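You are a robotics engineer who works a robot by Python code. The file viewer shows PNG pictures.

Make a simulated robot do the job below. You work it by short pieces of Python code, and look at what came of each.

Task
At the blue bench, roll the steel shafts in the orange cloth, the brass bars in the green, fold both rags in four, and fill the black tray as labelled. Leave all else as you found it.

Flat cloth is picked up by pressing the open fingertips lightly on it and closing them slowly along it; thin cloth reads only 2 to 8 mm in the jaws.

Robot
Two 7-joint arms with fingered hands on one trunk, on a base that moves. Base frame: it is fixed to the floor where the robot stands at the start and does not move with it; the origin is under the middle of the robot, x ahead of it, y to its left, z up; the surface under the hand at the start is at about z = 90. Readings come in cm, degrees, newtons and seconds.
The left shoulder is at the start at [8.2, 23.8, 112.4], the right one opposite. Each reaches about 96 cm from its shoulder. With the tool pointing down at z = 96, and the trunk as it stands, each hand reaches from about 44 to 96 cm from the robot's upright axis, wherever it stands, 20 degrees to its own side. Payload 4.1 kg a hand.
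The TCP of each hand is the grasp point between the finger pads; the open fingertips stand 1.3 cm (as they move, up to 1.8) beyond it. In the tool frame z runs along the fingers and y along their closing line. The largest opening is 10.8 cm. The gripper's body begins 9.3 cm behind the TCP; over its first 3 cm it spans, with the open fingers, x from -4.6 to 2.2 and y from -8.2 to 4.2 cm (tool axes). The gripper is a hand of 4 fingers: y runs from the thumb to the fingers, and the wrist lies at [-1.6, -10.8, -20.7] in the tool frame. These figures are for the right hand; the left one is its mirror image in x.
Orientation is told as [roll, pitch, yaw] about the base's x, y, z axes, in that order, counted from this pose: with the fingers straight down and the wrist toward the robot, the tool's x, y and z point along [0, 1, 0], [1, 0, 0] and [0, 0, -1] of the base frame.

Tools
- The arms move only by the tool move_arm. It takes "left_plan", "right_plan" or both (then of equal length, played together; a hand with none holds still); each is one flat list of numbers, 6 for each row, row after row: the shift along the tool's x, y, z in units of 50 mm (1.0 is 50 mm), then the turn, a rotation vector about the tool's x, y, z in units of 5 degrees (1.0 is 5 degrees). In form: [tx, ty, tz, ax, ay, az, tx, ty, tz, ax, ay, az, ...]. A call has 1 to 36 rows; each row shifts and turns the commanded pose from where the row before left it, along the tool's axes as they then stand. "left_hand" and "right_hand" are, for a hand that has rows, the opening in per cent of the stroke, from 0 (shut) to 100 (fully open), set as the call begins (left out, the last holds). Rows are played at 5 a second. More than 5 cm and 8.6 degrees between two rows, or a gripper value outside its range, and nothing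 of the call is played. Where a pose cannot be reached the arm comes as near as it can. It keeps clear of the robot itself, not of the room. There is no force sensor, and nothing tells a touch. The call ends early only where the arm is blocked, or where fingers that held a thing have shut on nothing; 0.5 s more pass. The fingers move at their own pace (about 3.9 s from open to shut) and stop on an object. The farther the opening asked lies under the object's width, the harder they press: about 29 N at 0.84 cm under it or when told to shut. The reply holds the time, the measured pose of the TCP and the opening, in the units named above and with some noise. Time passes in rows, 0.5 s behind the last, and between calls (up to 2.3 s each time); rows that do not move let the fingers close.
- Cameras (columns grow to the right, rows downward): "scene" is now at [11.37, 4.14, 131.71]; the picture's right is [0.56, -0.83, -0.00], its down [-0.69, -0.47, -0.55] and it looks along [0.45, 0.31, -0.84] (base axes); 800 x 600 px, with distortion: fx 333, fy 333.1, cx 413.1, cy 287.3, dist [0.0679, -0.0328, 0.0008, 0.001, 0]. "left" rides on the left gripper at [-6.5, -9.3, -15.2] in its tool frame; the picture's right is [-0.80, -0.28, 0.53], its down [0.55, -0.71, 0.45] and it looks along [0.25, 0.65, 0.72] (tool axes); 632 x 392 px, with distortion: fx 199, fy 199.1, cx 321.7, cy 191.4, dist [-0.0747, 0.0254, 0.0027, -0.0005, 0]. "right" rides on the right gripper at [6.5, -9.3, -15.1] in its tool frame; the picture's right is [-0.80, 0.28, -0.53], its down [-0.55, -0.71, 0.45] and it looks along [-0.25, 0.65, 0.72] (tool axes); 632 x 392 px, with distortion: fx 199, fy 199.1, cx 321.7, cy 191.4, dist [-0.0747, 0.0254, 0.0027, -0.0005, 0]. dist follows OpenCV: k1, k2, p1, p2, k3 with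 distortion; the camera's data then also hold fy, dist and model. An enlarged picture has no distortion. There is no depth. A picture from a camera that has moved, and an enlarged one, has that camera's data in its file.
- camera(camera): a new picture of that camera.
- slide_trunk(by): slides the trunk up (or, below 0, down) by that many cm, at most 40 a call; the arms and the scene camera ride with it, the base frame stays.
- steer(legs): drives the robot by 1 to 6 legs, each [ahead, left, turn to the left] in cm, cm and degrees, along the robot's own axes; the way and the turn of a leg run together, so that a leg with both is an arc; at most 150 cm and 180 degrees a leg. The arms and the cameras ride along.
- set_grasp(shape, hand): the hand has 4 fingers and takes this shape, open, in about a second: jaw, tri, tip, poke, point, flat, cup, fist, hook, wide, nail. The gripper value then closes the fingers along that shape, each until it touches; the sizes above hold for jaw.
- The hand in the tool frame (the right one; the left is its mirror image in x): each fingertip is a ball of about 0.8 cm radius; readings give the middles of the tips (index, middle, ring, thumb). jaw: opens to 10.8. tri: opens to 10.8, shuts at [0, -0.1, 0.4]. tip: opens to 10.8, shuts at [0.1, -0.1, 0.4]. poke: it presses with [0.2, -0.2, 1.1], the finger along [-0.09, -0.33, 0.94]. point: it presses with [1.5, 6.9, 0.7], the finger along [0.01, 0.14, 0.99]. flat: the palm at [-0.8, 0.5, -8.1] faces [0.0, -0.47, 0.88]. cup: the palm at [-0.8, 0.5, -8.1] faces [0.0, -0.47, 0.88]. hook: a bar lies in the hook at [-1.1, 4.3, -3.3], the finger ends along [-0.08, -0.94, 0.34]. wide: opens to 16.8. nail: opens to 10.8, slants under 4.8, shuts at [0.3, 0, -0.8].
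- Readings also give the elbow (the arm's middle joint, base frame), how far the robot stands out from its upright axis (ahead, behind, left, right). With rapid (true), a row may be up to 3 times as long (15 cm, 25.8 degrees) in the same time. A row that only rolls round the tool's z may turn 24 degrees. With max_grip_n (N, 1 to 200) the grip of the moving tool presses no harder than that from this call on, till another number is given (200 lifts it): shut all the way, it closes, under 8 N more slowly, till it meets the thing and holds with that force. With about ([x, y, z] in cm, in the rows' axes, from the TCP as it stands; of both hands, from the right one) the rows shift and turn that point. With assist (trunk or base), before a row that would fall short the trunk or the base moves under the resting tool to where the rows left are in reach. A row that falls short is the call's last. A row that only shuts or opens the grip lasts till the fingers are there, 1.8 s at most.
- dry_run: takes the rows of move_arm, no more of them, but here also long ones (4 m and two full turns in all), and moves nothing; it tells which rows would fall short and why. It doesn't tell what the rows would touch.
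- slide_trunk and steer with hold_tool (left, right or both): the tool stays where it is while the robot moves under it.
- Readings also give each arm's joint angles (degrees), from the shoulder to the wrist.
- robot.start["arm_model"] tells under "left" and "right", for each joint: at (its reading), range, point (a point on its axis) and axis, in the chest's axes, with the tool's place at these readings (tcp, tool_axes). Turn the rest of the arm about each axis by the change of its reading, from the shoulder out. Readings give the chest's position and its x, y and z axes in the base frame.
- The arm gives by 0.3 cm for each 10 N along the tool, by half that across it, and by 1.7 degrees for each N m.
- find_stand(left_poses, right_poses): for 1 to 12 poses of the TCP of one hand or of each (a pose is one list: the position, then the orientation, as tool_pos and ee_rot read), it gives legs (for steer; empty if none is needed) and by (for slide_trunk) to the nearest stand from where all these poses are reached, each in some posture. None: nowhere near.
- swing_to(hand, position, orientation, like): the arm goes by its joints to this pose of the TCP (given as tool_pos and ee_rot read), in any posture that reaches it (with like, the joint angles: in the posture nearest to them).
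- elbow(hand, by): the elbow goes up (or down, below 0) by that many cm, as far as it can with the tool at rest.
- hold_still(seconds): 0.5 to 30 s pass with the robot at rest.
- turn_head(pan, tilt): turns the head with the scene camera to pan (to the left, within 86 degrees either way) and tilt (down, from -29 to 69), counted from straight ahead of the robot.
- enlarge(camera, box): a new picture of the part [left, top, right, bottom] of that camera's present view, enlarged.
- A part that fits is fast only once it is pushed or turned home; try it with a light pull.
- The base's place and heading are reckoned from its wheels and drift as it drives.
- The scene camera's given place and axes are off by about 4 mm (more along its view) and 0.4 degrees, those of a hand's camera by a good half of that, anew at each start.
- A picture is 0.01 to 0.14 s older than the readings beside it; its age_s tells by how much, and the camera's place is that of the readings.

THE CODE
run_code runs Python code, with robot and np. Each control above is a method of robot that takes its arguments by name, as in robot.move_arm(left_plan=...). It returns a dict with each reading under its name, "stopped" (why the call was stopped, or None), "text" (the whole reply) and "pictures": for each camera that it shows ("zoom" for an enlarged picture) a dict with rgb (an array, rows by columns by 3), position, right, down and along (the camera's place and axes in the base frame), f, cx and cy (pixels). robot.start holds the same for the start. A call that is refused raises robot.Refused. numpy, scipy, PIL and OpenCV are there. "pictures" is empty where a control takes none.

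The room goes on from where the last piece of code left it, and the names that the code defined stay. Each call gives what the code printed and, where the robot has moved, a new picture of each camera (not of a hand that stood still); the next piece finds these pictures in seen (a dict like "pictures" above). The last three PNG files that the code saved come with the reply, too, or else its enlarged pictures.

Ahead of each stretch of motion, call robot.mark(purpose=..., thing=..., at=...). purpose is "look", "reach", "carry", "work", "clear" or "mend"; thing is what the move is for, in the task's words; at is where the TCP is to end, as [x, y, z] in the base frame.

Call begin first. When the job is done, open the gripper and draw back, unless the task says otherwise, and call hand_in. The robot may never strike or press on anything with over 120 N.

Request:
begin()

```text
The code runs in /workdir/runs/start0.
time: 0.0
left_tool_pos: [53.56, 41.04, 108.92]
left_ee_rot: [-0.1, 0.1, -0.1]
left_opening: 10.74
left_shape: jaw
left_fingertips: [[-0.94, 6.05, 0.39], [0.98, 6.17, 0.48], [2.88, 6.18, -0.03], [0.74, -6.18, 0.16]]
left_joint angles: [32.6, 85.2, -1.6, 129.4, 79.1, -89.7, 48.3]
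left_elbow: [18.6, 60.8, 112.9]
right_tool_pos: [55.75, -7.05, 104.69]
right_ee_rot: [-0.1, 0.1, 0.0]
right_opening: 10.78
right_shape: jaw
right_fingertips: [[0.85, 6.07, 0.34], [-1.0, 6.19, 0.37], [-2.85, 6.22, 0.02], [-0.67, -6.17, 0.16]]
right_joint angles: [88.9, 51.7, -56.7, 112.6, -111.4, 96.0, -104.2]
right_elbow: [42.2, -41.6, 121.0]
trunk travel left (down, up): [-62.8, 31.2]
robot x, y, heading: [0.25, -0.0, -0.1]
stands out: [64.0, 29.0, 69.0, 49.0]
chest position: [0.41, 0.14, 112.07]
chest axes: [[1.0, 0.0, -0.0036], [0.0, 1.0, -0.0012], [0.0036, 0.0012, 1.0]]
head pan, tilt: [34.0, 56.6]
at 0 s; pictures: scene, right, left
```

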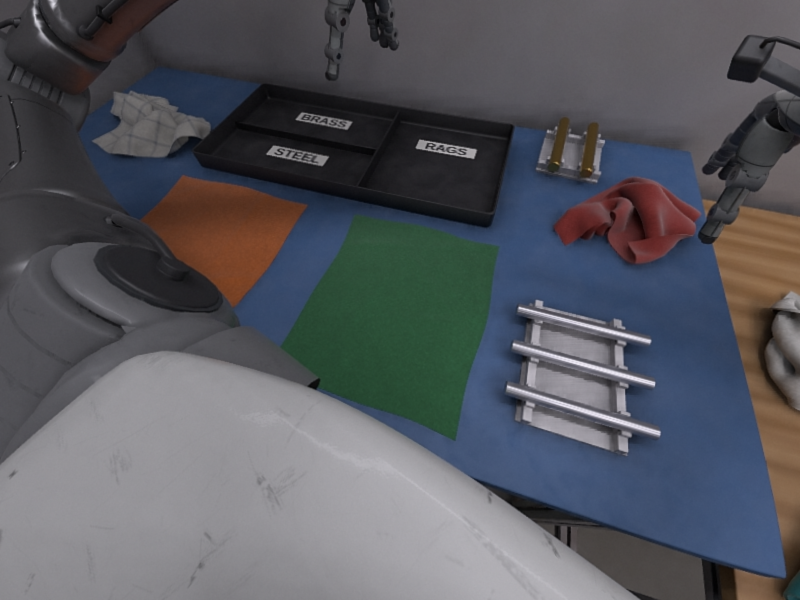

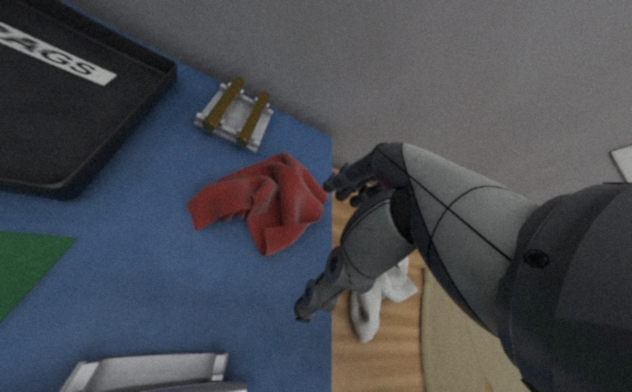

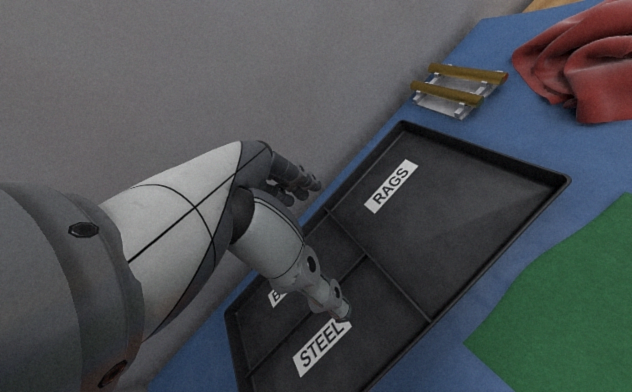

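```python
import numpy as np, cv2, json
from PIL import Image
s=robot.start
for k,v in s.items():
    if k not in('pictures','text'): print(k, v)
for k,p in s['pictures'].items():
    print(k,{a:(b if a!='rgb' else b.shape) for a,b in p.items()})
print([m for m in dir(robot) if not m.startswith('_')])
```

```text
stopped None
time 0.0
left_tool_pos [53.56, 41.04, 108.92]
left_ee_rot [-0.1, 0.1, -0.1]
left_opening 10.74
left_shape jaw
left_fingertips [[-0.94, 6.05, 0.39], [0.98, 6.17, 0.48], [2.88, 6.18, -0.03], [0.74, -6.18, 0.16]]
left_joint angles [32.6, 85.2, -1.6, 129.4, 79.1, -89.7, 48.3]
left_elbow [18.6, 60.8, 112.9]
right_tool_pos [55.75, -7.05, 104.69]
right_ee_rot [-0.1, 0.1, 0.0]
right_opening 10.78
right_shape jaw
right_fingertips [[0.85, 6.07, 0.34], [-1.0, 6.19, 0.37], [-2.85, 6.22, 0.02], [-0.67, -6.17, 0.16]]
right_joint angles [88.9, 51.7, -56.7, 112.6, -111.4, 96.0, -104.2]
right_elbow [42.2, -41.6, 121.0]
trunk travel left (down, up) [-62.8, 31.2]
robot x, y, heading [0.25, -0.0, -0.1]
stands out [64.0, 29.0, 69.0, 49.0]
chest position [0.41, 0.14, 112.07]
chest axes [[1.0, 0.0, -0.0036], [0.0, 1.0, -0.0012], [0.0036, 0.0012, 1.0]]
head pan, tilt [34.0, 56.6]
arm_model {'left': {'at': [32.63, 85.2, -1.6, 129.37, 79.08, -89.67, 48.27], 'range': [[-66.0, 170.0], [-23.0, 147.0], [-147.0, 147.0], [2.0, 144.0], [-164.0, 164.0], [-115.0, 115.0], [-172.0, 172.0]], 'point': [[6.59, 16.43, 0.07], [7.76, 23.68, 0.42], [10.08, 34.93, 0.13], [18.19, 60.66, 1.01], [26.01, 54.82, 6.13], [41.83, 42.37, 18.02], [45.16, 42.38, 13.64]], 'axis': [[0.0011, -0.955, -0.2967], [0.8403, -0.16, 0.518], [-0.202, -0.9791, 0.0253], [0.4794, -0.1214, -0.8692], [-0.5321, 0.7474, -0.3979], [-0.5944, -0.6644, -0.4531], [-0.606, -0.0003, 0.7955]], 'slides': [False, False, False, False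, False, False, False], 'tcp': [52.76, 40.77, -2.62], 'tool_axes': [[0.0011, 1.0, 0.0013], [1.0, -0.0011, 0.0052], [0.0052, 0.0013, -1.0]]}, 'right': {'at': [88.92, 51.71, -56.65, 112.57, -111.43, 96.05, -104.18], 'range': [[-66.0, 170.0], [-23.0, 147.0], [-147.0, 147.0], [2.0, 144.0], [-164.0, 164.0], [-115.0, 115.0], [-172.0, 172.0]], 'point': [[6.59, -16.7, 0.03], [8.76, -23.44, 2.07], [18.21, -29.71, 3.85], [41.8, -41.77, 9.0], [46.15, -32.19, 12.29], [44.03, -8.95, 13.67], [47.37, -8.95, 9.3]], 'axis': [[-0.0011, -0.9557, 0.2943], [-0.0153, -0.2943, -0.9556], [0.8232, -0.5462, 0.155], [-0.2992, -0.1853, 0.936], [0.1295, 0.964, 0.2322], [-0.7707, 0.2453, -0.5881], [0.6068, 0.0007, -0.7949]], 'slides': [False, False, False, False, False, False, False], 'tcp': [54.98, -7.31, -6.96], 'tool_axes': [[-0.0002, 1.0, 0.0008], [1.0, 0.0002, 0.0063], [0.0063, 0.0008, -1.0]]}}
scene {'position': array([ 11.37,   4.14, 131.71]), 'right': array([ 0.5598, -0.8286, -0.001 ]), 'down': array([-0.694 , -0.4682, -0.547 ]), 'along': array([ 0.4528,  0.307 , -0.8371]), 'f': 333.0, 'cx': 413.1, 'cy': 287.3, 'fy': 333.1, 'dist': array([ 0.0679, -0.0328,  0.0008,  0.001 ,  0.    ]), 'model': 'radial', 'age_s': 0.028, 'rgb': (600, 800, 3)}
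right {'position': array([ 46.55,  -0.56, 119.78]), 'right': array([ 0.2828, -0.7966,  0.5344]), 'down': array([-0.7056, -0.5502, -0.4466]), 'along': array([ 0.6498, -0.2508, -0.7176]), 'f': 199.0, 'cx': 321.7, 'cy': 191.4, 'fy': 199.1, 'dist': array([-0.0747,  0.0254,  0.0027, -0.0005,  0.    ]), 'model': 'radial', 'age_s': 0.041, 'rgb': (392, 632, 3)}
left {'position': array([ 44.37,  34.53, 124.16]), 'right': array([-0.2844, -0.7983, -0.5308]), 'down': array([-0.7052,  0.5493, -0.4482]), 'along': array([ 0.6494,  0.2468, -0.7192]), 'f': 199.0, 'cx': 321.7, 'cy': 191.4, 'fy': 199.1, 'dist': array([-0.0747,  0.0254,  0.0027, -0.0005,  0.    ]), 'model': 'radial', 'age_s': 0.024, 'rgb': (392, 632, 3)}
['Refused', 'start']
at 0 s; pictures: none, as the robot has not moved
```

```python
from scipy.spatial.transform import Rotation as Rot
def ray(p,u,v):
    d=p.get('dist',None)
    K=np.array([[p['f'],0,p['cx']],[0,p.get('fy',p['f']),p['cy']],[0,0,1.]])
    if d is None: d=np.zeros(5)
    n=cv2.undistortPointsIter(np.array([[[u,v]]],float),K,np.array(d,float),None,None,(3,100,1e-9))[0,0]
    r=np.array(p['right'])*n[0]+np.array(p['down'])*n[1]+np.array(p['along'])
    return np.array(p['position'],float),r/np.linalg.norm(r)
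def onz(p,u,v,z):
    o,r=ray(p,u,v); return o+r*(z-o[2])/r[2]
def proj(p,X):
    X=np.atleast_2d(np.array(X,float))-np.array(p['position'])
    R=np.array([p['right'],p['down'],p['along']])
    c=X@R.T
    x=c[:,0]/c[:,2];y=c[:,1]/c[:,2]
    d=p.get('dist',None)
    if d is None: d=np.zeros(5)
    k1,k2,p1,p2,k3=d
    r2=x*x+y*y; q=1+k1*r2+k2*r2**2+k3*r2**3
    xd=x*q+2*p1*x*y+p2*(r2+2*x*x); yd=y*q+p1*(r2+2*y*y)+2*p2*x*y
    return np.stack([xd*p['f']+p['cx'],yd*p.get('fy',p['f'])+p['cy']],1)
def tri(obs):
    A=np.zeros((3,3));b=np.zeros(3);rs=[]
    for p,u,v in obs:
        o,r=ray(p,u,v);M=np.eye(3)-np.outer(r,r);A+=M;b+=M@o;rs.append((o,M))
    X=np.linalg.solve(A,b)
    return X,[round(float(np.linalg.norm(M@(X-o))),2) for o,M in rs]
def ortho(p,xr,yr,z,s=10,grid=5,name=None):
    # top view: up = +x, left = +y
    xs=np.arange(xr[1],xr[0],-1/s);ys=np.arange(yr[1],yr[0],-1/s)
    X,Y=np.meshgrid(xs,ys,indexing='ij')
    P=np.stack([X.ravel(),Y.ravel(),np.full(X.size,z)],1)
    uv=proj(p,P).astype(np.float32)
    c=(P-np.array(p['position']))@np.array([p['right'],p['down'],p['along']]).T
    bad=(c[:,2]<=0)|((c[:,0]**2+c[:,1]**2)/c[:,2]**2>(2.6 if p['f']>300 else 5))
    uv[bad]=-10
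    im=cv2.remap(np.ascontiguousarray(p['rgb']),uv[:,0].reshape(X.shape),uv[:,1].reshape(X.shape),cv2.INTER_CUBIC)
    if grid:
        ov=im.copy()
        for x in np.arange(np.ceil(xr[0]/grid)*grid,xr[1],grid):
            r=int(round((xr[1]-x)*s));cv2.line(ov,(0,r),(im.shape[1],r),(255,255,0),1)
        for y in np.arange(np.ceil(yr[0]/grid)*grid,yr[1],grid):
            c_=int(round((yr[1]-y)*s));cv2.line(ov,(c_,0),(c_,im.shape[0]),(255,255,0),1)
        im=cv2.addWeighted(im,0.75,ov,0.25,0)
        for x in np.arange(np.ceil(xr[0]/grid)*grid,xr[1],grid):
            r=int(round((xr[1]-x)*s));cv2.putText(im,'%g'%x,(2,r-2),0,0.4,(255,255,0),1)
        for y in np.arange(np.ceil(yr[0]/grid)*grid,yr[1],grid):
            c_=int(round((yr[1]-y)*s));cv2.putText(im,'%g'%y,(c_+2,12),0,0.4,(255,255,0),1)
    if name: Image.fromarray(im).save(name)
    return im
S0=robot.start['pictures']
# triangulate table features
print(tri([(S0['scene'],498,246),(S0['right'],77,239),(S0['left'],628,193)]))
print(tri([(S0['scene'],354,215),(S0['left'],464,343)]))
print(tri([(S0['scene'],692,153),(S0['right'],331,137),(S0['left'],481,19)]))
print(tri([(S0['scene'],514,124),(S0['right'],176,63),(S0['left'],403,121)]))
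ortho(S0['scene'],(10,90),(-35,100),90,s=9,name='o.png');
```

```text
(array([48.64509453, 12.31177527, 89.74794336]), [0.31, 0.15, 0.2])
(array([41.21704351, 36.67266984, 89.32616885]), [0.22, 0.22])
(array([92.20843917, -8.09298971, 89.40988707]), [0.54, 0.25, 0.5])
(array([75.66101227, 23.24855013, 93.21995564]), [0.24, 0.22, 0.11])
at 0 s; pictures: o.png
```

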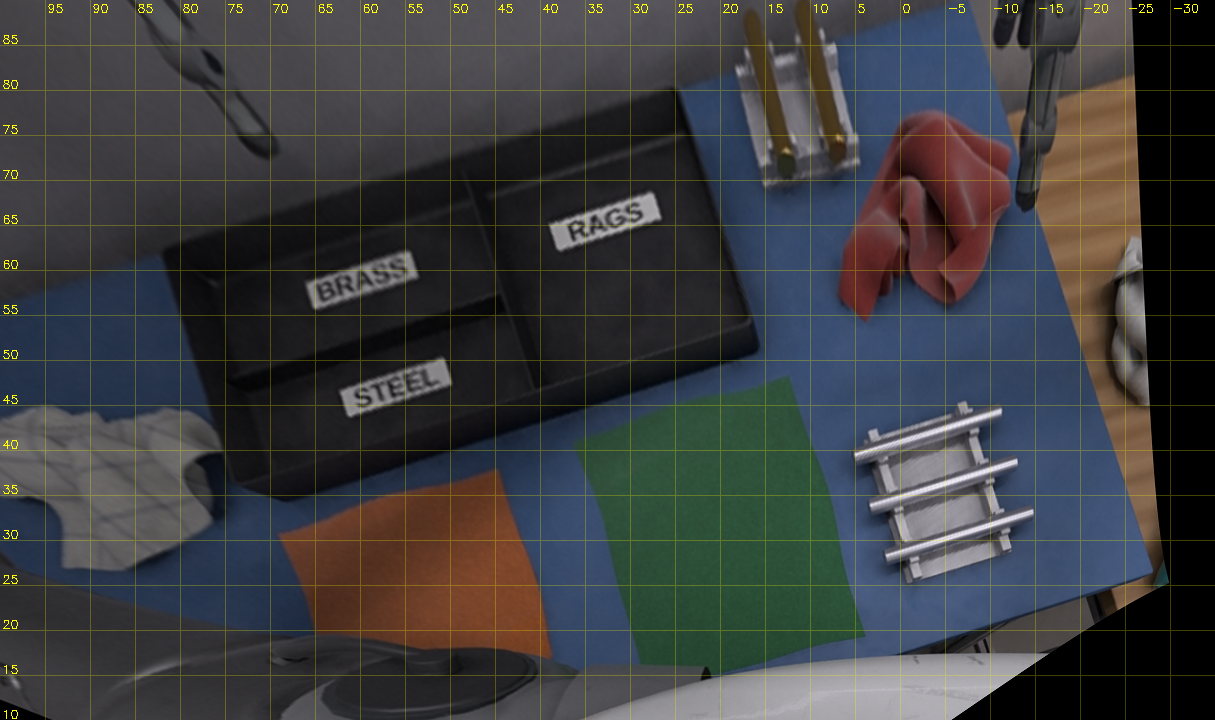

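```python
robot.mark(purpose="look",thing="blue bench and the room beside it",at=[53.56,41.04,108.92])
r=robot.turn_head(pan=84,tilt=35)
print(r['text'])
A=robot.camera(camera='scene')['pictures']['scene']
Image.fromarray(A['rgb']).save('a.png')
r=robot.turn_head(pan=-70,tilt=40)
B=robot.camera(camera='scene')['pictures']['scene']
Image.fromarray(B['rgb']).save('b.png')
```

```text
time: 1.6
left_tool_pos: [53.53, 41.02, 108.91]
left_ee_rot: [-0.1, 0.2, -0.1]
left_opening: 10.74
left_shape: jaw
left_fingertips: [[-0.94, 6.05, 0.39], [0.98, 6.17, 0.48], [2.88, 6.18, -0.03], [0.74, -6.18, 0.16]]
left_joint angles: [32.6, 85.2, -1.6, 129.4, 79.2, -89.7, 48.3]
left_elbow: [18.6, 60.8, 112.9]
right_tool_pos: [55.7, -7.06, 104.71]
right_ee_rot: [-0.2, 0.1, 0.0]
right_opening: 10.78
right_shape: jaw
right_fingertips: [[0.85, 6.07, 0.34], [-1.0, 6.19, 0.37], [-2.85, 6.22, 0.02], [-0.67, -6.17, 0.16]]
right_joint angles: [89.0, 51.7, -56.7, 112.6, -111.3, 96.1, -104.2]
right_elbow: [42.2, -41.6, 121.0]
trunk travel left (down, up): [-62.8, 31.2]
robot x, y, heading: [0.25, -0.0, -0.1]
stands out: [64.0, 29.0, 69.0, 49.0]
chest position: [0.41, 0.14, 112.07]
chest axes: [[1.0, 0.0, -0.0036], [0.0, 1.0, -0.0013], [0.0036, 0.0013, 1.0]]
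head pan, tilt: [84.0, 34.9]
at 4 s; pictures: scene, a.png, b.png
```

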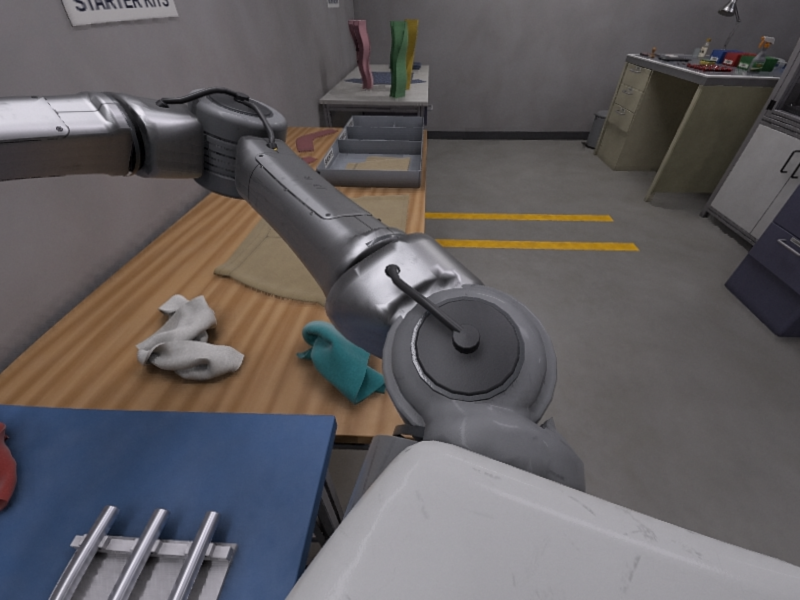

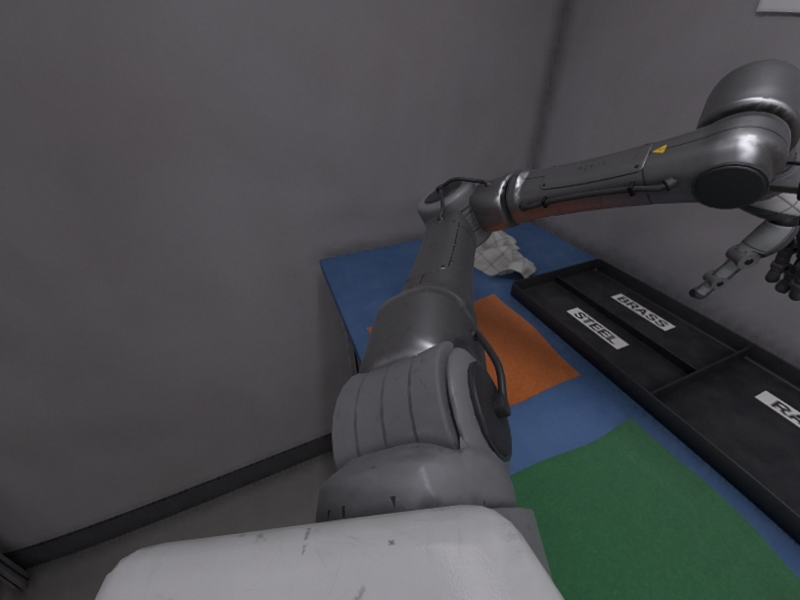

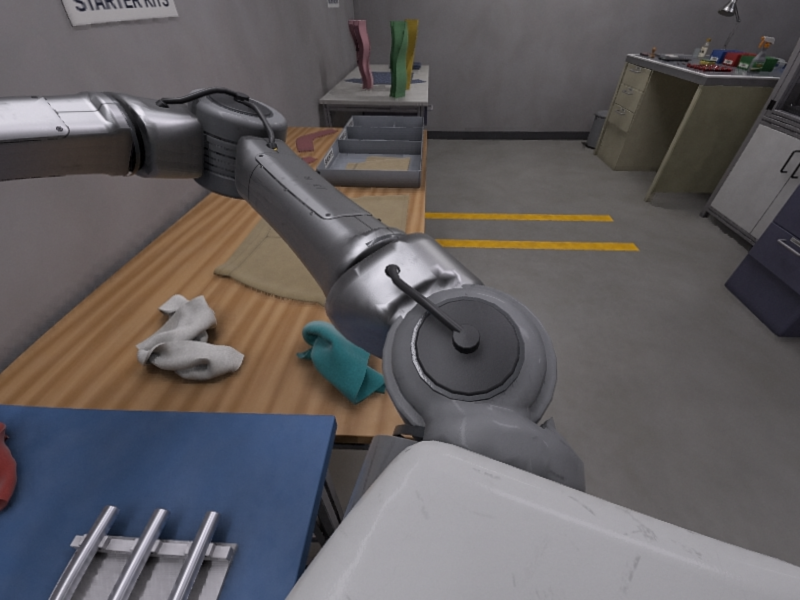

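```python
Z=89.7
c_fl=onz(A,320,260,Z); c_fr=onz(B,335,416,Z); c_fr0=onz(S0['scene'],786,578,Z); c_br=onz(S0['scene'],692,153,Z); c_bl=onz(S0['scene'],156,68,Z); c_bl2=onz(A,531,221,Z)
print(c_fl,c_fr,c_fr0,c_br,c_bl,c_bl2)
print(tri([(B,335,416),(S0['scene'],786,578)]))
d=c_fl-c_fr0;print(np.degrees(np.arctan2(-d[0],d[1])),np.linalg.norm(d))
for uv in[(330,452),(30,567)]: print('wall left',onz(A,*uv,0))
for uv in[(775,335),(726,285),(705,216),(648,202),(596,156),(428,139)]: print('floor',onz(B,*uv,0))
print(onz(A,367,330,Z),onz(A,580,377,Z),onz(A,494,294,Z))
```

```text
[-10.39357402  88.38111803  89.7       ] [ 27.0301161 -27.4129201  89.7      ] [ 26.56479294 -28.36954589  89.7       ] [90.53293973 -8.00232827 89.7       ] [ 52.48061689 109.89225583  89.7       ] [ 54.80573619 106.17266835  89.7       ]
(array([ 25.5472045 , -25.96153422,  92.89621364]), [0.13, 0.13])
17.565604492806646 122.46076275385468
wall left [-20.16302501  87.25379802   0.        ]
wall left [-113.13730722   58.16325731    0.        ]
floor [-127.53858951 -187.35696054    0.        ]
floor [-116.54844397 -226.86264162    0.        ]
floor [-128.33161983 -324.68671981    0.        ]
floor [ -89.91904772 -338.0449396     0.        ]
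floor [ -53.05621392 -448.82290383    0.        ]
floor [ 147.2678594  -447.69542946    0.        ]
[ 2.2770779  59.32622669 89.7       ] [38.0542633  43.96339671 89.7       ] [31.01862804 68.4194464  89.7       ]
at 4 s; pictures: none, as the robot has not moved
```

```python
from scipy.optimize import least_squares
AM=robot.start['arm_model']
R0=np.array([[0,1,0],[1,0,0],[0,0,-1.]]).T   # columns = tool axes in base
def rotm(ax,a):
    x,y,z=ax;c=np.cos(a);s=np.sin(a);C=1-c
    return np.array([[c+x*x*C,x*y*C-z*s,x*z*C+y*s],[y*x*C+z*s,c+y*y*C,y*z*C-x*s],[z*x*C-y*s,z*y*C+x*s,c+z*z*C]])
ARM={}
for h in('left','right'):
    m=AM[h];ax=np.array(m['axis']);ax/=np.linalg.norm(ax,axis=1)[:,None]
    T=np.array(m['tool_axes']).T;U_,_,V_=np.linalg.svd(T)
    ARM[h]=dict(at=np.array(m['at']),rng=np.array(m['range']),pt=np.array(m['point']),ax=ax,tcp=np.array(m['tcp']),T=U_@V_)
def fk(h,q,jac=False):
    m=ARM[h];R=np.eye(3);t=np.zeros(3);P=[];Ax=[]
    for i in range(7):
        P.append(R@m['pt'][i]+t);Ax.append(R@m['ax'][i])
        Ri=rotm(m['ax'][i],np.radians(q[i]-m['at'][i]));ti=m['pt'][i]-Ri@m['pt'][i]
        t=R@ti+t;R=R@Ri
    p=R@m['tcp']+t
    if jac:
        P=np.array(P);Ax=np.array(Ax)
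        return p,R@m['T'],P,np.vstack([np.cross(Ax,p-P).T,Ax.T*30])
    return p,R@m['T'],np.array(P)
def ik(h,p,R,q0,it=80,margin=2):
    m=ARM[h];lo=m['rng'][:,0]+margin;hi=m['rng'][:,1]-margin;q=np.clip(np.array(q0,float),lo,hi)
    for k in range(it):
        pp,RR,P,J=fk(h,q,True)
        e=np.r_[p-pp,Rot.from_matrix(R@RR.T).as_rotvec()*30]
        n=np.linalg.norm(e)
        if n<0.03:break
        if n>10:e=e*10/n
        w=np.ones(7)
        for _ in range(3):
            Jw=J*w;dq=np.degrees(w*(Jw.T@np.linalg.solve(Jw@Jw.T+2*np.eye(6),e)))
            bad=((q<=lo+1e-6)&(dq<0))|((q>=hi-1e-6)&(dq>0))
            if not bad.any():break
            w[bad]=0
        q=np.clip(q+dq,lo,hi)
    return q,n
def rpy2R(rpy): return Rot.from_euler('xyz',rpy,degrees=True).as_matrix()@R0
def R2rpy(R): return Rot.from_matrix(R@R0.T).as_euler('xyz',degrees=True)
rng=np.random.default_rng(0)
def reach(h,p,R,tries=4):
    m=ARM[h];seeds=[m['at']]+([np.array([32.6,85.2,-1.6,129.4,-79.1,89.7,-48.3]),np.array([30,40,-30,90,-60,60,-60])] if h=='right' else [np.array([88.9,51.7,-56.7,112.6,111.4,-96,104.2]),np.array([30,40,-30,90,60,-60,60])])
    for s_ in seeds:
        q,n=ik(h,p,R,s_)
        if n<0.2:return q
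    return None
print(fk('left',ARM['left']['at'])[2], fk('right',ARM['right']['at'])[2])
for cz in (112,125,140):
    print('chest',cz)
    for x in range(95,20,-5):
        print(x,''.join('#' if reach('right',np.array([x,y,91-cz]),R0) is not None else '.' for y in range(40,-61,-10)))
```

```text
[[ 6.59 16.43  0.07]
 [ 7.76 23.68  0.42]
 [10.08 34.93  0.13]
 [18.19 60.66  1.01]
 [26.01 54.82  6.13]
 [41.83 42.37 18.02]
 [45.16 42.38 13.64]] [[ 6.590e+00 -1.670e+01  3.000e-02]
 [ 8.760e+00 -2.344e+01  2.070e+00]
 [ 1.821e+01 -2.971e+01  3.850e+00]
 [ 4.180e+01 -4.177e+01  9.000e+00]
 [ 4.615e+01 -3.219e+01  1.229e+01]
 [ 4.403e+01 -8.950e+00  1.367e+01]
 [ 4.737e+01 -8.950e+00  9.300e+00]]
chest 112
95 ...........
90 .....##....
85 ....####...
80 ...######..
75 ..#######..
70 ..#######..
65 .#########.
60 .#########.
55 .#########.
50 .#########.
45 .#########.
40 .####...##.
35 .####...##.
30 .####....##
25 .###......#
chest 125
95 ...........
90 ...........
85 ....####...
80 ...#####...
75 ..#######..
70 ..#######..
65 .#########.
60 .#########.
55 .#########.
50 .#########.
45 .#########.
40 .#####.####
35 .####...###
30 .####...###
25 ..###...#.#
chest 140
95 ...........
90 ...........
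85 ...........
80 ....####...
75 ...######..
70 ...######..
65 ..#######..
60 ..########.
55 ..#########
50 .##########
45 .#####.####
40 .#####.####
35 .#####.####
30 ..####.####
25 ..####.####
at 4 s; pictures: none, as the robot has not moved
```

```python
def nullsweep(h,p,R,q0,n=60,step=4):
    q,e=ik(h,p,R,q0); out=[]
    if e>0.2: return out
    for sg in(-1,1):
        qq=q.copy();prev=None;lst=[]
        for k in range(n):
            J=fk(h,qq,True)[3];v=np.linalg.svd(J)[2][-1]
            if prev is None: v=v*sg
            elif v@prev<0: v=-v
            prev=v;q2,e=ik(h,p,R,qq+v*step)
            if e>0.2 or np.linalg.norm(q2-qq)<step*0.3:break
            qq=q2;lst.append(qq.copy())
        out=(lst[::-1]+[q]) if sg<0 else out+lst
    return out
np.set_printoptions(precision=1,suppress=True,linewidth=150)
for cz in(122,134):
  for p in([46,15,91-cz],[70,15,91-cz]):
    print(cz,p)
    for q in nullsweep('left',np.array(p),R0,ARM['left']['at'])[::8]:
        print('  ',q,fk('left',q)[2][3]+[0,0,cz])
r=robot.dry_run(left_plan=[0,0,2,0,0,0])
print(r)
```

```text
122 [46, 15, -31]
   [  15.2   20.   -37.1  141.1   -0.2 -113.    45.3] [19.8 34.5 87.5]
122 [70, 15, -31]
   [ 41.8 -21.   18.6  91.4 -24.3 -87.2  -6.1] [30.8  8.  96. ]
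   [ 36.7  -8.3   1.1  93.7 -11.7 -92.    8.4] [31.2 15.6 93. ]
   [ 35.7   7.  -15.3  96.7   2.8 -93.5  25.6] [32.3 24.9 92.9]
   [ 38.9  22.5 -31.   99.8  16.6 -90.4  43.1] [34.2 33.8 96.4]
   [ 46.6  36.4 -48.3 102.4  28.1 -82.9  59.7] [ 36.5  40.6 103.1]
   [ 58.6  46.5 -67.9 104.2  35.9 -72.8  74.5] [ 38.8  44.  111.6]
   [ 73.3  51.3 -89.4 105.2  40.1 -61.6  87.8] [ 40.8  44.2 120.1]
   [  88.5   50.6 -111.1  105.3   41.2  -50.   101.2] [ 42.3  41.6 127.8]
   [ 101.6   45.4 -131.3  104.6   38.2  -37.9  117.2] [ 43.3  36.8 134.2]
134 [46, 15, -43]
   [ -8.3 -21.  -13.5 124.4 -22.9 -81.9  -3.4] [ 5.2  9.4 98.5]
   [ -5.5  -2.1 -25.  125.7 -16.9 -86.7  17.5] [ 5.9 21.1 95.8]
   [  0.4  16.2 -36.8 127.5 -10.1 -89.2  38.9] [ 9.6 32.7 96.8]
   [  9.8  32.4 -50.4 129.2  -3.7 -89.1  60. ] [ 15.5  42.  101.4]
   [ 22.9  44.8 -66.9 130.8   1.1 -86.9  79.7] [ 22.4  47.7 108.2]
   [ 39.   52.  -86.  131.8   3.9 -83.4  97.6] [ 29.1  49.7 115.8]
   [  56.5   53.6 -106.3  132.1    5.1  -79.2  114.4] [ 35.2  48.4 123.3]
   [  73.6   49.8 -126.2  131.9    5.1  -74.6  131.6] [ 40.4  44.3 130.4]
   [  88.5   40.6 -144.1  131.1    3.9  -69.5  150.6] [ 44.5  37.1 136.9]
134 [70, 15, -43]
   [ 33.2 -20.9  18.3  82.  -22.7 -70.7  -4.5] [ 27.2   9.  104.7]
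   [ 28.3  -7.5  -2.   84.  -11.3 -75.   11.4] [ 27.   17.  101.8]
   [ 28.3   7.6 -20.3  86.6   0.8 -76.3  28.8] [ 28.2  26.  102. ]
   [ 33.   22.2 -38.3  89.3  12.  -73.8  46.7] [ 30.8  34.2 105.5]
   [ 41.9  34.3 -57.6  91.6  20.9 -68.1  64.2] [ 34.4  39.9 111.8]
   [ 54.4  42.  -78.4  93.2  26.6 -60.2  80.8] [ 38.1  42.2 119.4]
   [  68.4   44.3 -100.    93.8   29.1  -51.2   97.1] [ 41.4  41.4 126.9]
   [  81.7   41.7 -120.8   93.4   28.2  -41.8  114.7] [ 44.1  38.1 133.5]
   [  92.2   35.4 -139.2   92.1   22.8  -32.7  135.1] [ 45.8  32.9 138.4]
{'stopped': None, 'text': 'every row is in reach\nleft fingertips at the last pose, as now bent (base frame): [[59.5, 40.0, 98.6], [59.6, 41.9, 98.6], [59.6, 43.7, 99.0], [47.3, 41.6, 98.8]]', 'every row is in reach': '', 'left fingertips at the last pose, as now bent (base frame)': [[59.5, 40.0, 98.6], [59.6, 41.9, 98.6], [59.6, 43.7, 99.0], [47.3, 41.6, 98.8]], 'pictures': {}}
at 4 s; pictures: scene
```

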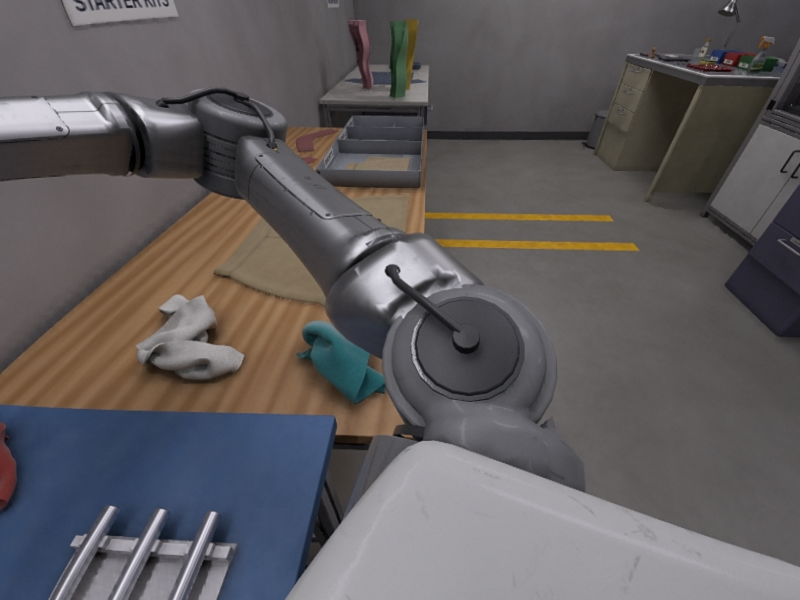

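```python
robot.mark(purpose="reach",thing="steel shafts and orange cloth (working height)",at=[55.7,-7.1,124.7])
r=robot.slide_trunk(by=20,hold_tool='left')
print(r['text'])
```

```text
time: 8.1
left_tool_pos: [53.52, 41.05, 108.87]
left_ee_rot: [-0.1, 0.2, -0.1]
left_opening: 10.74
left_shape: jaw
left_fingertips: [[-0.94, 6.05, 0.39], [0.98, 6.17, 0.48], [2.88, 6.18, -0.03], [0.74, -6.18, 0.16]]
left_joint angles: [9.8, 72.8, -9.7, 133.0, 50.5, -76.0, 48.1]
left_elbow: [14.2, 60.1, 121.0]
right_tool_pos: [55.78, -7.01, 124.65]
right_ee_rot: [-0.2, 0.1, 0.0]
right_opening: 10.78
right_shape: jaw
right_fingertips: [[0.85, 6.07, 0.34], [-1.0, 6.19, 0.37], [-2.85, 6.22, 0.02], [-0.67, -6.17, 0.16]]
right_joint angles: [89.0, 51.7, -56.7, 112.5, -111.4, 96.1, -104.2]
right_elbow: [42.3, -41.6, 140.9]
trunk travel left (down, up): [-82.8, 11.2]
robot x, y, heading: [0.25, -0.0, -0.1]
stands out: [64.0, 29.0, 68.0, 48.0]
chest position: [0.46, 0.16, 132.01]
chest axes: [[1.0, 0.0, -0.0035], [0.0, 1.0, -0.0012], [0.0035, 0.0012, 1.0]]
head pan, tilt: [-70.0, 40.0]
at 8 s; pictures: scene, right
```

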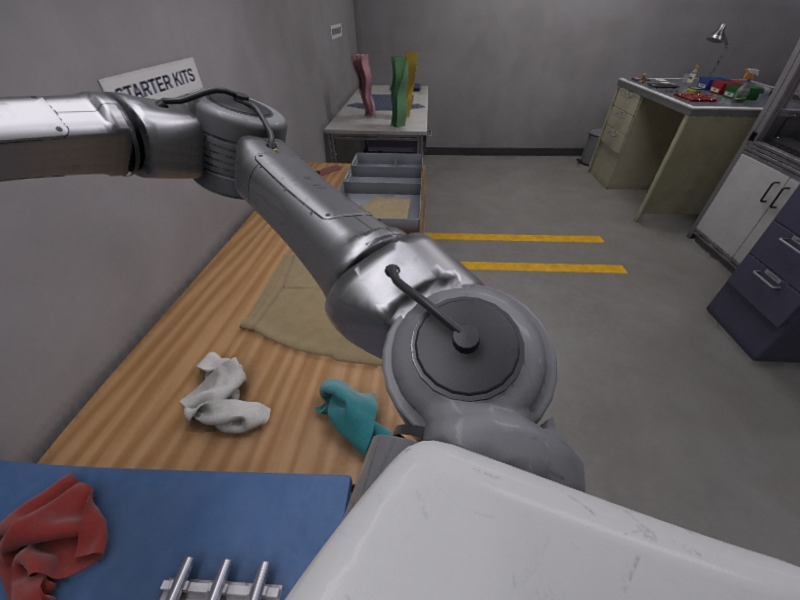

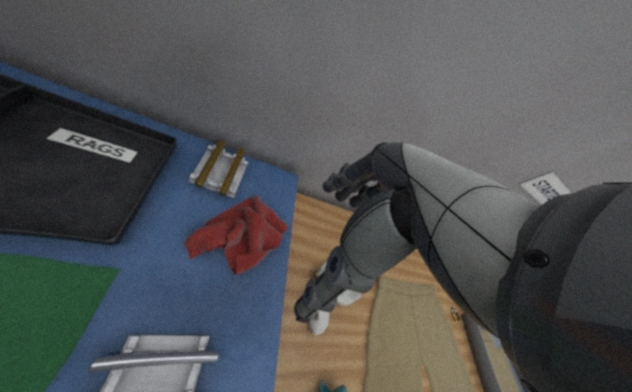

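```python
TH=np.radians(17.5)
Nv=np.array([np.cos(TH),np.sin(TH),0]);Uv=np.array([-np.sin(TH),np.cos(TH),0]);Zv=np.array([0,0,1.])
BM=np.array([Nv,Uv,Zv]).T   # bench->base
def b2w(p): return BM@np.array(p,float)
def w2b(p): return BM.T@np.array(p,float)
ST={}
def upd(r):
    global ST
    ST=r; return r
def brief(r=None):
    r=r or ST
    x,y,hd=r['robot x, y, heading']
    print('t',r['time'],'stopped',r['stopped'],'| robot n,u,hd',w2b([x,y,0])[:2],round(hd-17.5,1),'out',r['stands out'],'chest z',r['chest position'][2])
    for h in('left','right'):
        R=BM.T@rpy2R(r[h+'_ee_rot'])
        print(' ',h,'nuz',np.round(w2b(r[h+'_tool_pos']),2).tolist(),'rpy',R2rpy(R),'open',r[h+'_opening'],r[h+'_shape'],'q',r[h+'_joint angles'],'elb',w2b(r[h+'_elbow']))
def leg_to(n,u,hd=0):
    x,y,h0=ST['robot x, y, heading'];d=b2w([n,u,0])[:2]-[x,y];dt=np.radians(17.5+hd-h0)
    a=-(np.radians(h0)+dt/2);v=np.array([[np.cos(a),-np.sin(a)],[np.sin(a),np.cos(a)]])@d/np.sinc(dt/2/np.pi)
    return [float(v[0]),float(v[1]),float(np.degrees(dt))]
for q in nullsweep('left',np.array([53.06,40.9,-23]),R0,r['left_joint angles'])[::5]:
    print('  ',q,fk('left',q)[2][3]+[0,0,132])
robot.mark(purpose="reach",thing="steel shafts and orange cloth (stand before the bench)",at=b2w([29,64,109]).tolist())
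upd(robot.elbow(hand='left',by=-17));brief()
```

```text
[  19.1   28.3   13.7  130.1   30.9 -113.    13. ] [ 22.6  41.7 101.8]
   [  15.1   38.9    8.1  131.    38.4 -105.2   23.3] [ 19.5  47.6 104.7]
   [ 12.   50.7   2.2 131.6  44.4 -95.6  32.8] [ 16.9  53.1 109.3]
   [ 10.2  62.8  -4.2 132.1  48.4 -84.8  41.4] [ 14.9  57.5 115.4]
   [ 10.4  74.8 -12.  132.3  50.6 -73.6  49.4] [ 13.9  60.3 122.4]
   [ 14.1  85.3 -22.4 132.6  50.9 -63.2  56.7] [ 13.7  61.5 129. ]
   [ 22.2  92.7 -35.7 132.9  49.7 -55.4  62.6] [ 14.1  61.5 134. ]
   [ 33.3  96.9 -50.3 133.2  48.  -50.4  66.9] [ 14.5  61.2 137.2]
   [ 45.5  99.  -65.2 133.5  46.1 -47.2  69.9] [ 14.9  60.8 139.2]
   [ 58.2 100.2 -80.1 133.5  44.1 -44.7  72.4] [ 15.3  60.5 140.8]
   [ 71.  100.5 -95.  133.4  42.1 -42.6  74.7] [ 15.7  60.1 142.1]
   [  83.8  100.4 -109.8  133.1   39.9  -40.5   77.1] [ 16.   59.7 143.4]
   [  96.5   99.6 -124.6  132.5   37.5  -38.3   80. ] [ 16.5  59.3 144.7]
   [ 108.7   97.9 -139.3  131.6   34.4  -35.5   84. ] [ 17.1  58.6 146.3]
t 9.6 stopped None | robot n,u,hd [ 0.2 -0.1] -17.6 out [64.0, 29.0, 54.0, 49.0] chest z 132.04
  left nuz [63.41, 22.97, 108.92] rpy [ -0.2   0.1 -17.6] open 10.74 jaw q [16.2, 35.8, 10.1, 131.5, 36.8, -108.1, 20.7] elb [ 33.6  37.7 103.6]
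  right nuz [51.08, -23.52, 124.65] rpy [ -0.1   0.1 -17.5] open 10.78 jaw q [89.0, 51.6, -56.7, 112.6, -111.4, 96.1, -104.1] elb [ 27.8 -52.4 141. ]
at 10 s; pictures: scene
```

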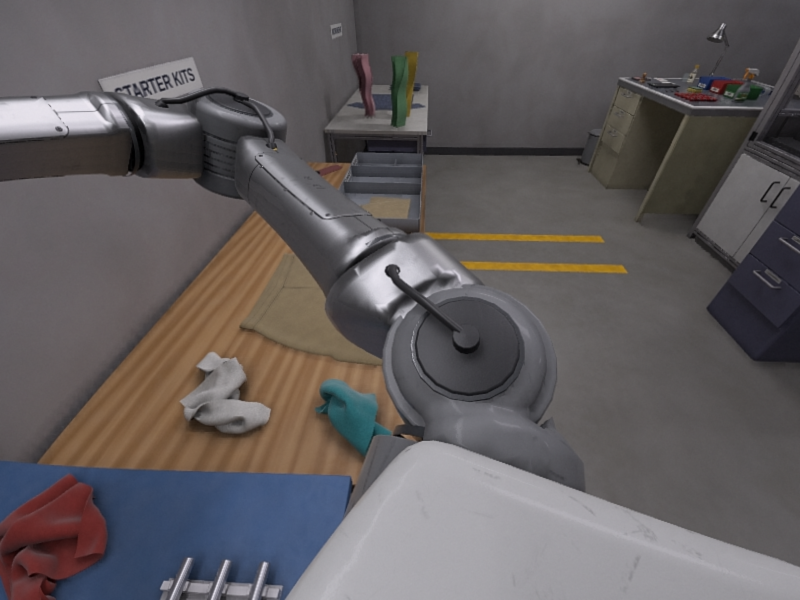

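```python
lg=leg_to(-25,24);print(lg)
upd(robot.steer(legs=[lg]));brief()
upd(robot.turn_head(pan=0,tilt=48));brief()
P1=robot.camera(camera='scene')['pictures']['scene']
def tob(p):
    q=dict(p)
    for k in('position','right','down','along'): q[k]=w2b(p[k])
    return q
P1=tob(P1)
ortho(P1,(10,90),(-40,92),89.7,s=9,name='o.png');
```

```text
[-28.737343502088237, 20.00922589980118, 17.6]
t 12.3 stopped None | robot n,u,hd [-23.8  23.9] 0.5 out [64.0, 29.0, 54.0, 48.0] chest z 132.04
  left nuz [29.22, 65.63, 108.95] rpy [-0.2  0.1  0.5] open 10.74 jaw q [16.2, 35.9, 10.1, 131.5, 36.8, -108.2, 20.7] elb [ -3.6  70.3 103.6]
  right nuz [31.88, 17.55, 124.74] rpy [-0.2  0.   0.6] open 10.78 jaw q [89.0, 51.7, -56.7, 112.7, -111.3, 96.2, -104.1] elb [ 18.8 -17.2 141. ]
t 14.2 stopped None | robot n,u,hd [-23.7  23.9] 0.5 out [64.0, 29.0, 54.0, 49.0] chest z 132.04
  left nuz [29.33, 65.54, 108.93] rpy [-0.1  0.2  0.4] open 10.74 jaw q [16.2, 35.9, 10.1, 131.5, 36.8, -108.2, 20.6] elb [ -3.6  70.3 103.7]
  right nuz [31.97, 17.44, 124.68] rpy [-0.1  0.1  0.5] open 10.78 jaw q [89.0, 51.7, -56.7, 112.7, -111.3, 96.2, -104.0] elb [ 18.8 -17.2 141. ]
at 14 s; pictures: scene, right, left, o.png
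```

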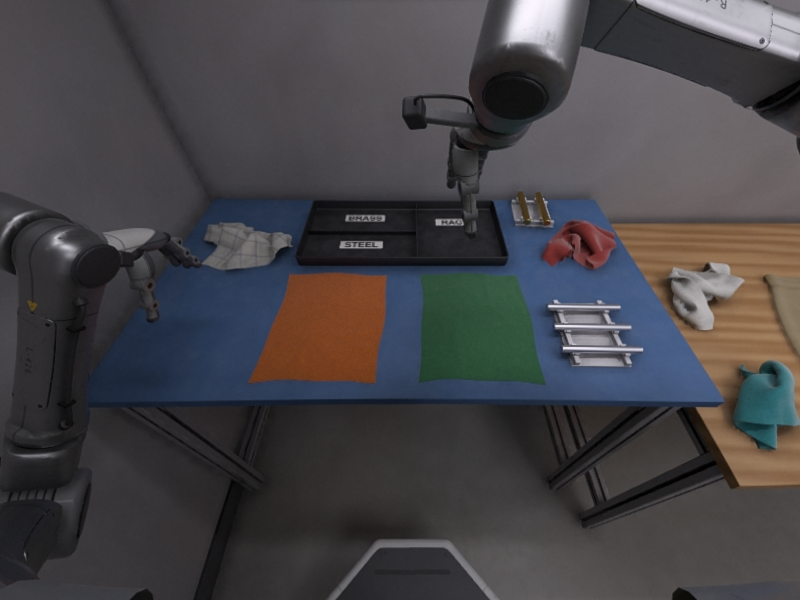

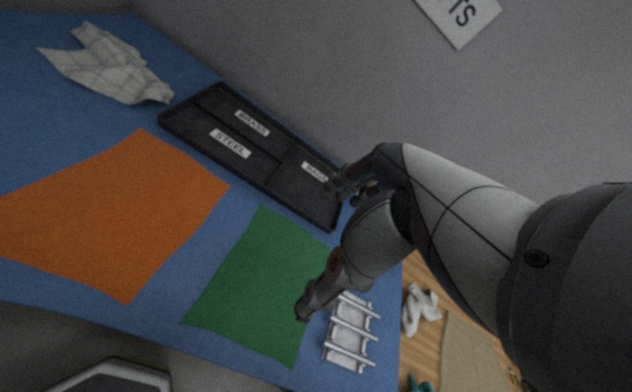

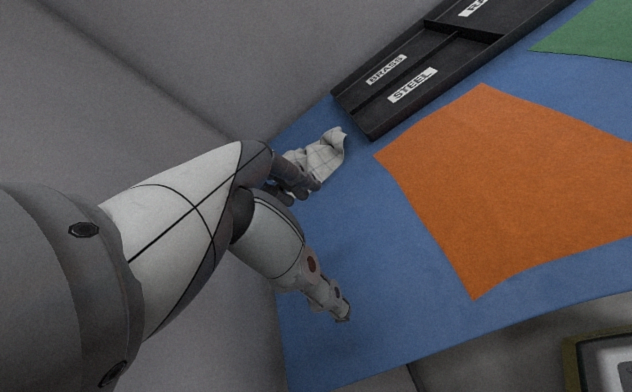

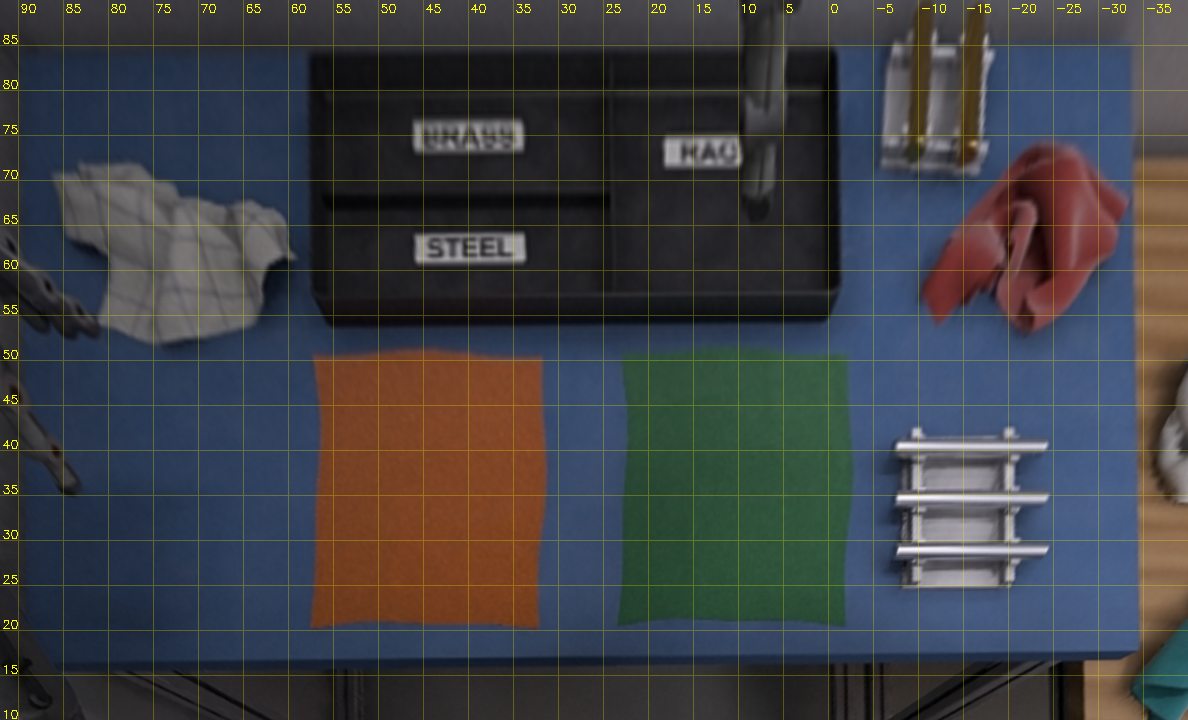

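```python
def zoom(cam,box,name=None):
    p=robot.enlarge(camera=cam,box=[int(round(b)) for b in box])['pictures']['zoom']
    if name: Image.fromarray(p['rgb']).save(name)
    return tob(p)
def pic(cam): return tob(robot.camera(camera=cam)['pictures'][cam])
S1={k:tob(v) for k,v in seen.items()}
Zs=zoom('scene',[530,280,665,380],'z1.png')
Zb=zoom('scene',[490,175,630,280],'z2.png')
Zw=zoom('scene',[185,195,320,295],'z3.png')
print({k:(v if k!='rgb' else v.shape) for k,v in Zs.items()})
```

```text
{'position': array([-10.3,  24.2, 152.8]), 'right': array([ 0., -1.,  0.]), 'down': array([-0.7, -0. , -0.7]), 'along': array([ 0.7,  0. , -0.7]), 'f': 2030.9, 'cx': -698.1, 'cy': 44.1, 'age_s': 0.051, 'rgb': (602, 800, 3)}
at 14 s; pictures: z1.png, z2.png, z3.png
```

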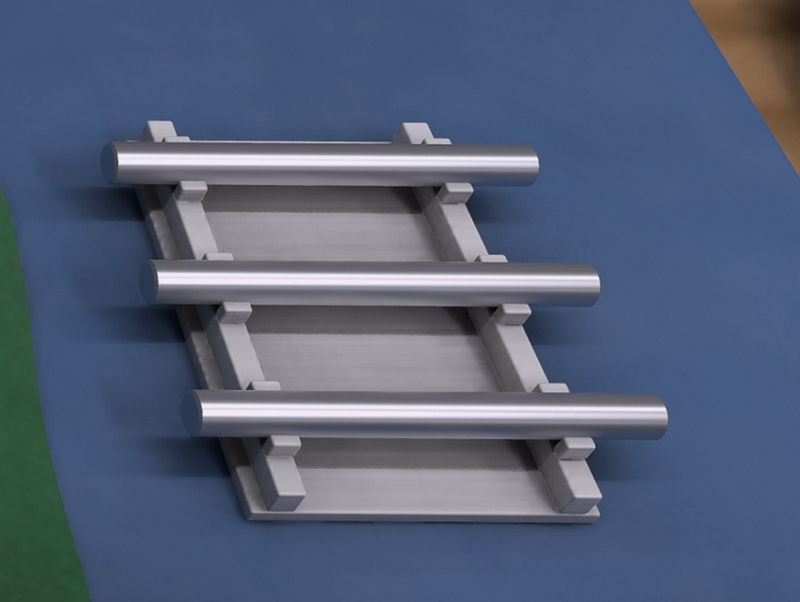

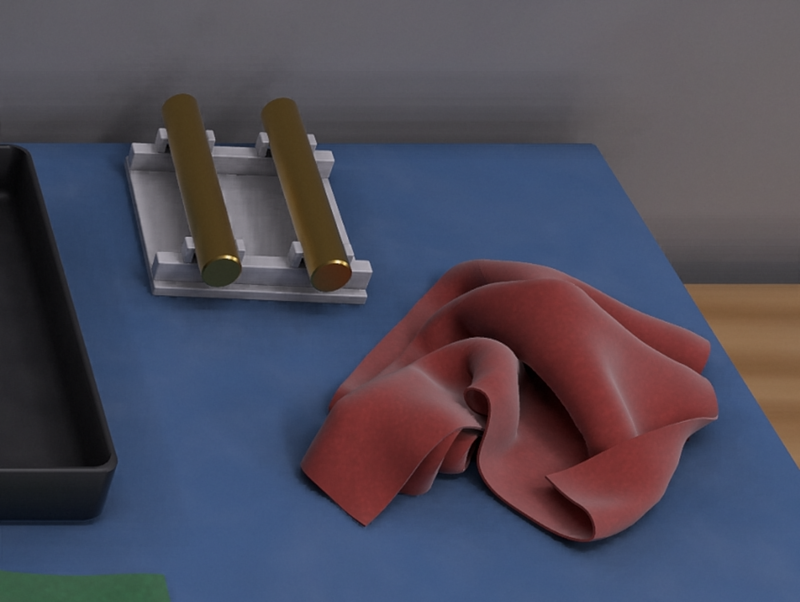

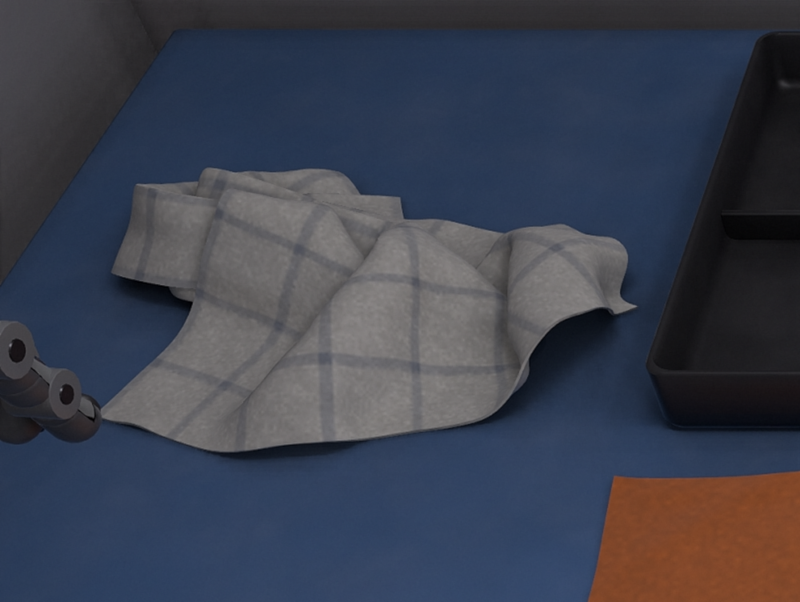

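```python
Zr=zoom('right',[290,275,410,385],'z1.png')
Zo=zoom('scene',[235,255,405,400],'z2.png')
Zl=zoom('left',[350,60,630,320],'z3.png')
```

```text
at 14 s; pictures: z1.png, z2.png, z3.png
```

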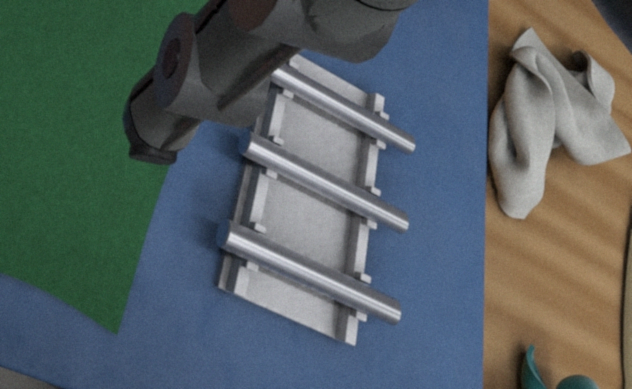

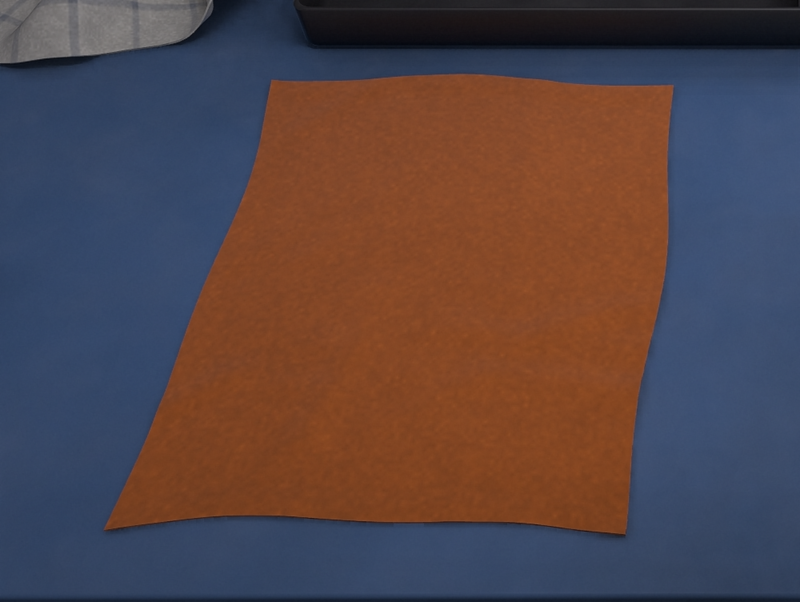

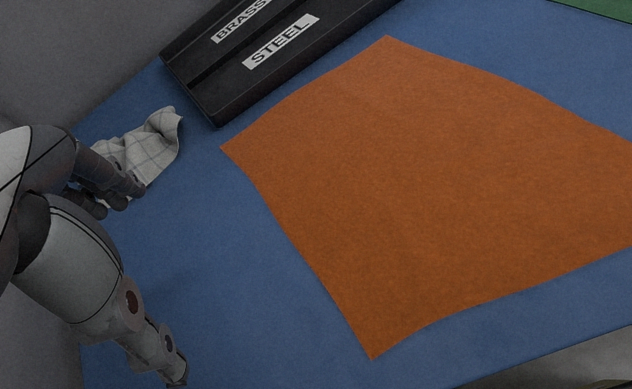

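```python
np.set_printoptions(precision=2,suppress=True,linewidth=170)
print('orange NL',tri([(Zo,104,530),(Zl,371,360)]))
print('orange FL',tri([(Zo,272,80),(Zl,219,147),(S1['right'],141,128)]))
print('orange FR',tri([(Zo,674,86),(Zl,389,35),(S1['right'],230,186)]))
print('orange NR',tri([(Zo,626,535),(S1['right'],127,305)]))
print('green NR',tri([(S1['scene'],546,384),(Zr,117,335)]))
for a,b in[((191,413),(224,235)),((148,282),(244,146)),((660,416),(396,313)),((594,284),(405,222)),((533,165),(410,145))]:
    print(tri([(Zs,*a),(Zr,*b)]))
print('rack corner',tri([(Zs,248,514),(Zr,220,287)]),tri([(Zs,599,516),(Zr,354,344)]))
for zz in (92.3,92.8):
  for a,b in[((191,413),(660,416)),((148,282),(594,284)),((109,163),(533,165))]:
    print(zz,onz(Zs,*a,zz),onz(Zs,*b,zz))
X=onz(Zs,400,415,92.5);print('dia',(438-391)/Zs['f']*((X-Zs['position'])@Zs['along']))
X=onz(Zb,221,270,93);print('dia brass',(240-201)/Zb['f']*((X-Zb['position'])@Zb['along']), X, onz(Zb,180,106,93), onz(Zb,331,275,93), onz(Zb,280,110,93))
```

```text
orange NL (array([20.36, 57.26, 89.61]), [0.34, 0.34])
orange FL (array([51.02, 56.7 , 89.67]), [0.62, 0.46, 0.29])
orange FR (array([50.2 , 31.3 , 90.26]), [0.54, 0.28, 0.29])
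orange NR (array([20.51, 32.  , 88.65]), [0.22, 0.22])
green NR (array([20.62, -2.34, 89.78]), [0.34, 0.34])
(array([27.27, -6.47, 92.39]), [0.45, 0.45])
(array([32.58, -6.31, 92.6 ]), [0.42, 0.42])
(array([ 27.31, -22.49,  92.45]), [0.42, 0.42])
(array([ 32.93, -22.63,  92.36]), [0.47, 0.47])
(array([ 38.32, -22.44,  92.45]), [0.41, 0.41])
rack corner (array([24.72, -8.53, 90.08]), [0.52, 0.52]) (array([ 24.72, -20.5 ,  90.38]), [0.62, 0.62])
92.3 [27.06 -6.03 92.3 ] [ 27.1  -22.11  92.3 ]
92.3 [32.53 -6.01 92.3 ] [ 32.6  -22.12  92.3 ]
92.3 [38.01 -6.   92.3 ] [ 38.08 -22.07  92.3 ]
92.8 [26.75 -5.78 92.8 ] [ 26.79 -21.72  92.8 ]
92.8 [32.18 -5.76 92.8 ] [ 32.25 -21.74  92.8 ]
92.8 [37.61 -5.75 92.8 ] [ 37.68 -21.69  92.8 ]
dia 1.609652697901271
dia brass 1.9623031705939264 [68.64 -7.99 93.  ] [83.38 -8.91 93.  ] [ 68.3  -13.43  93.  ] [ 83.05 -14.36  93.  ]
at 14 s; pictures: none, as the robot has not moved
```

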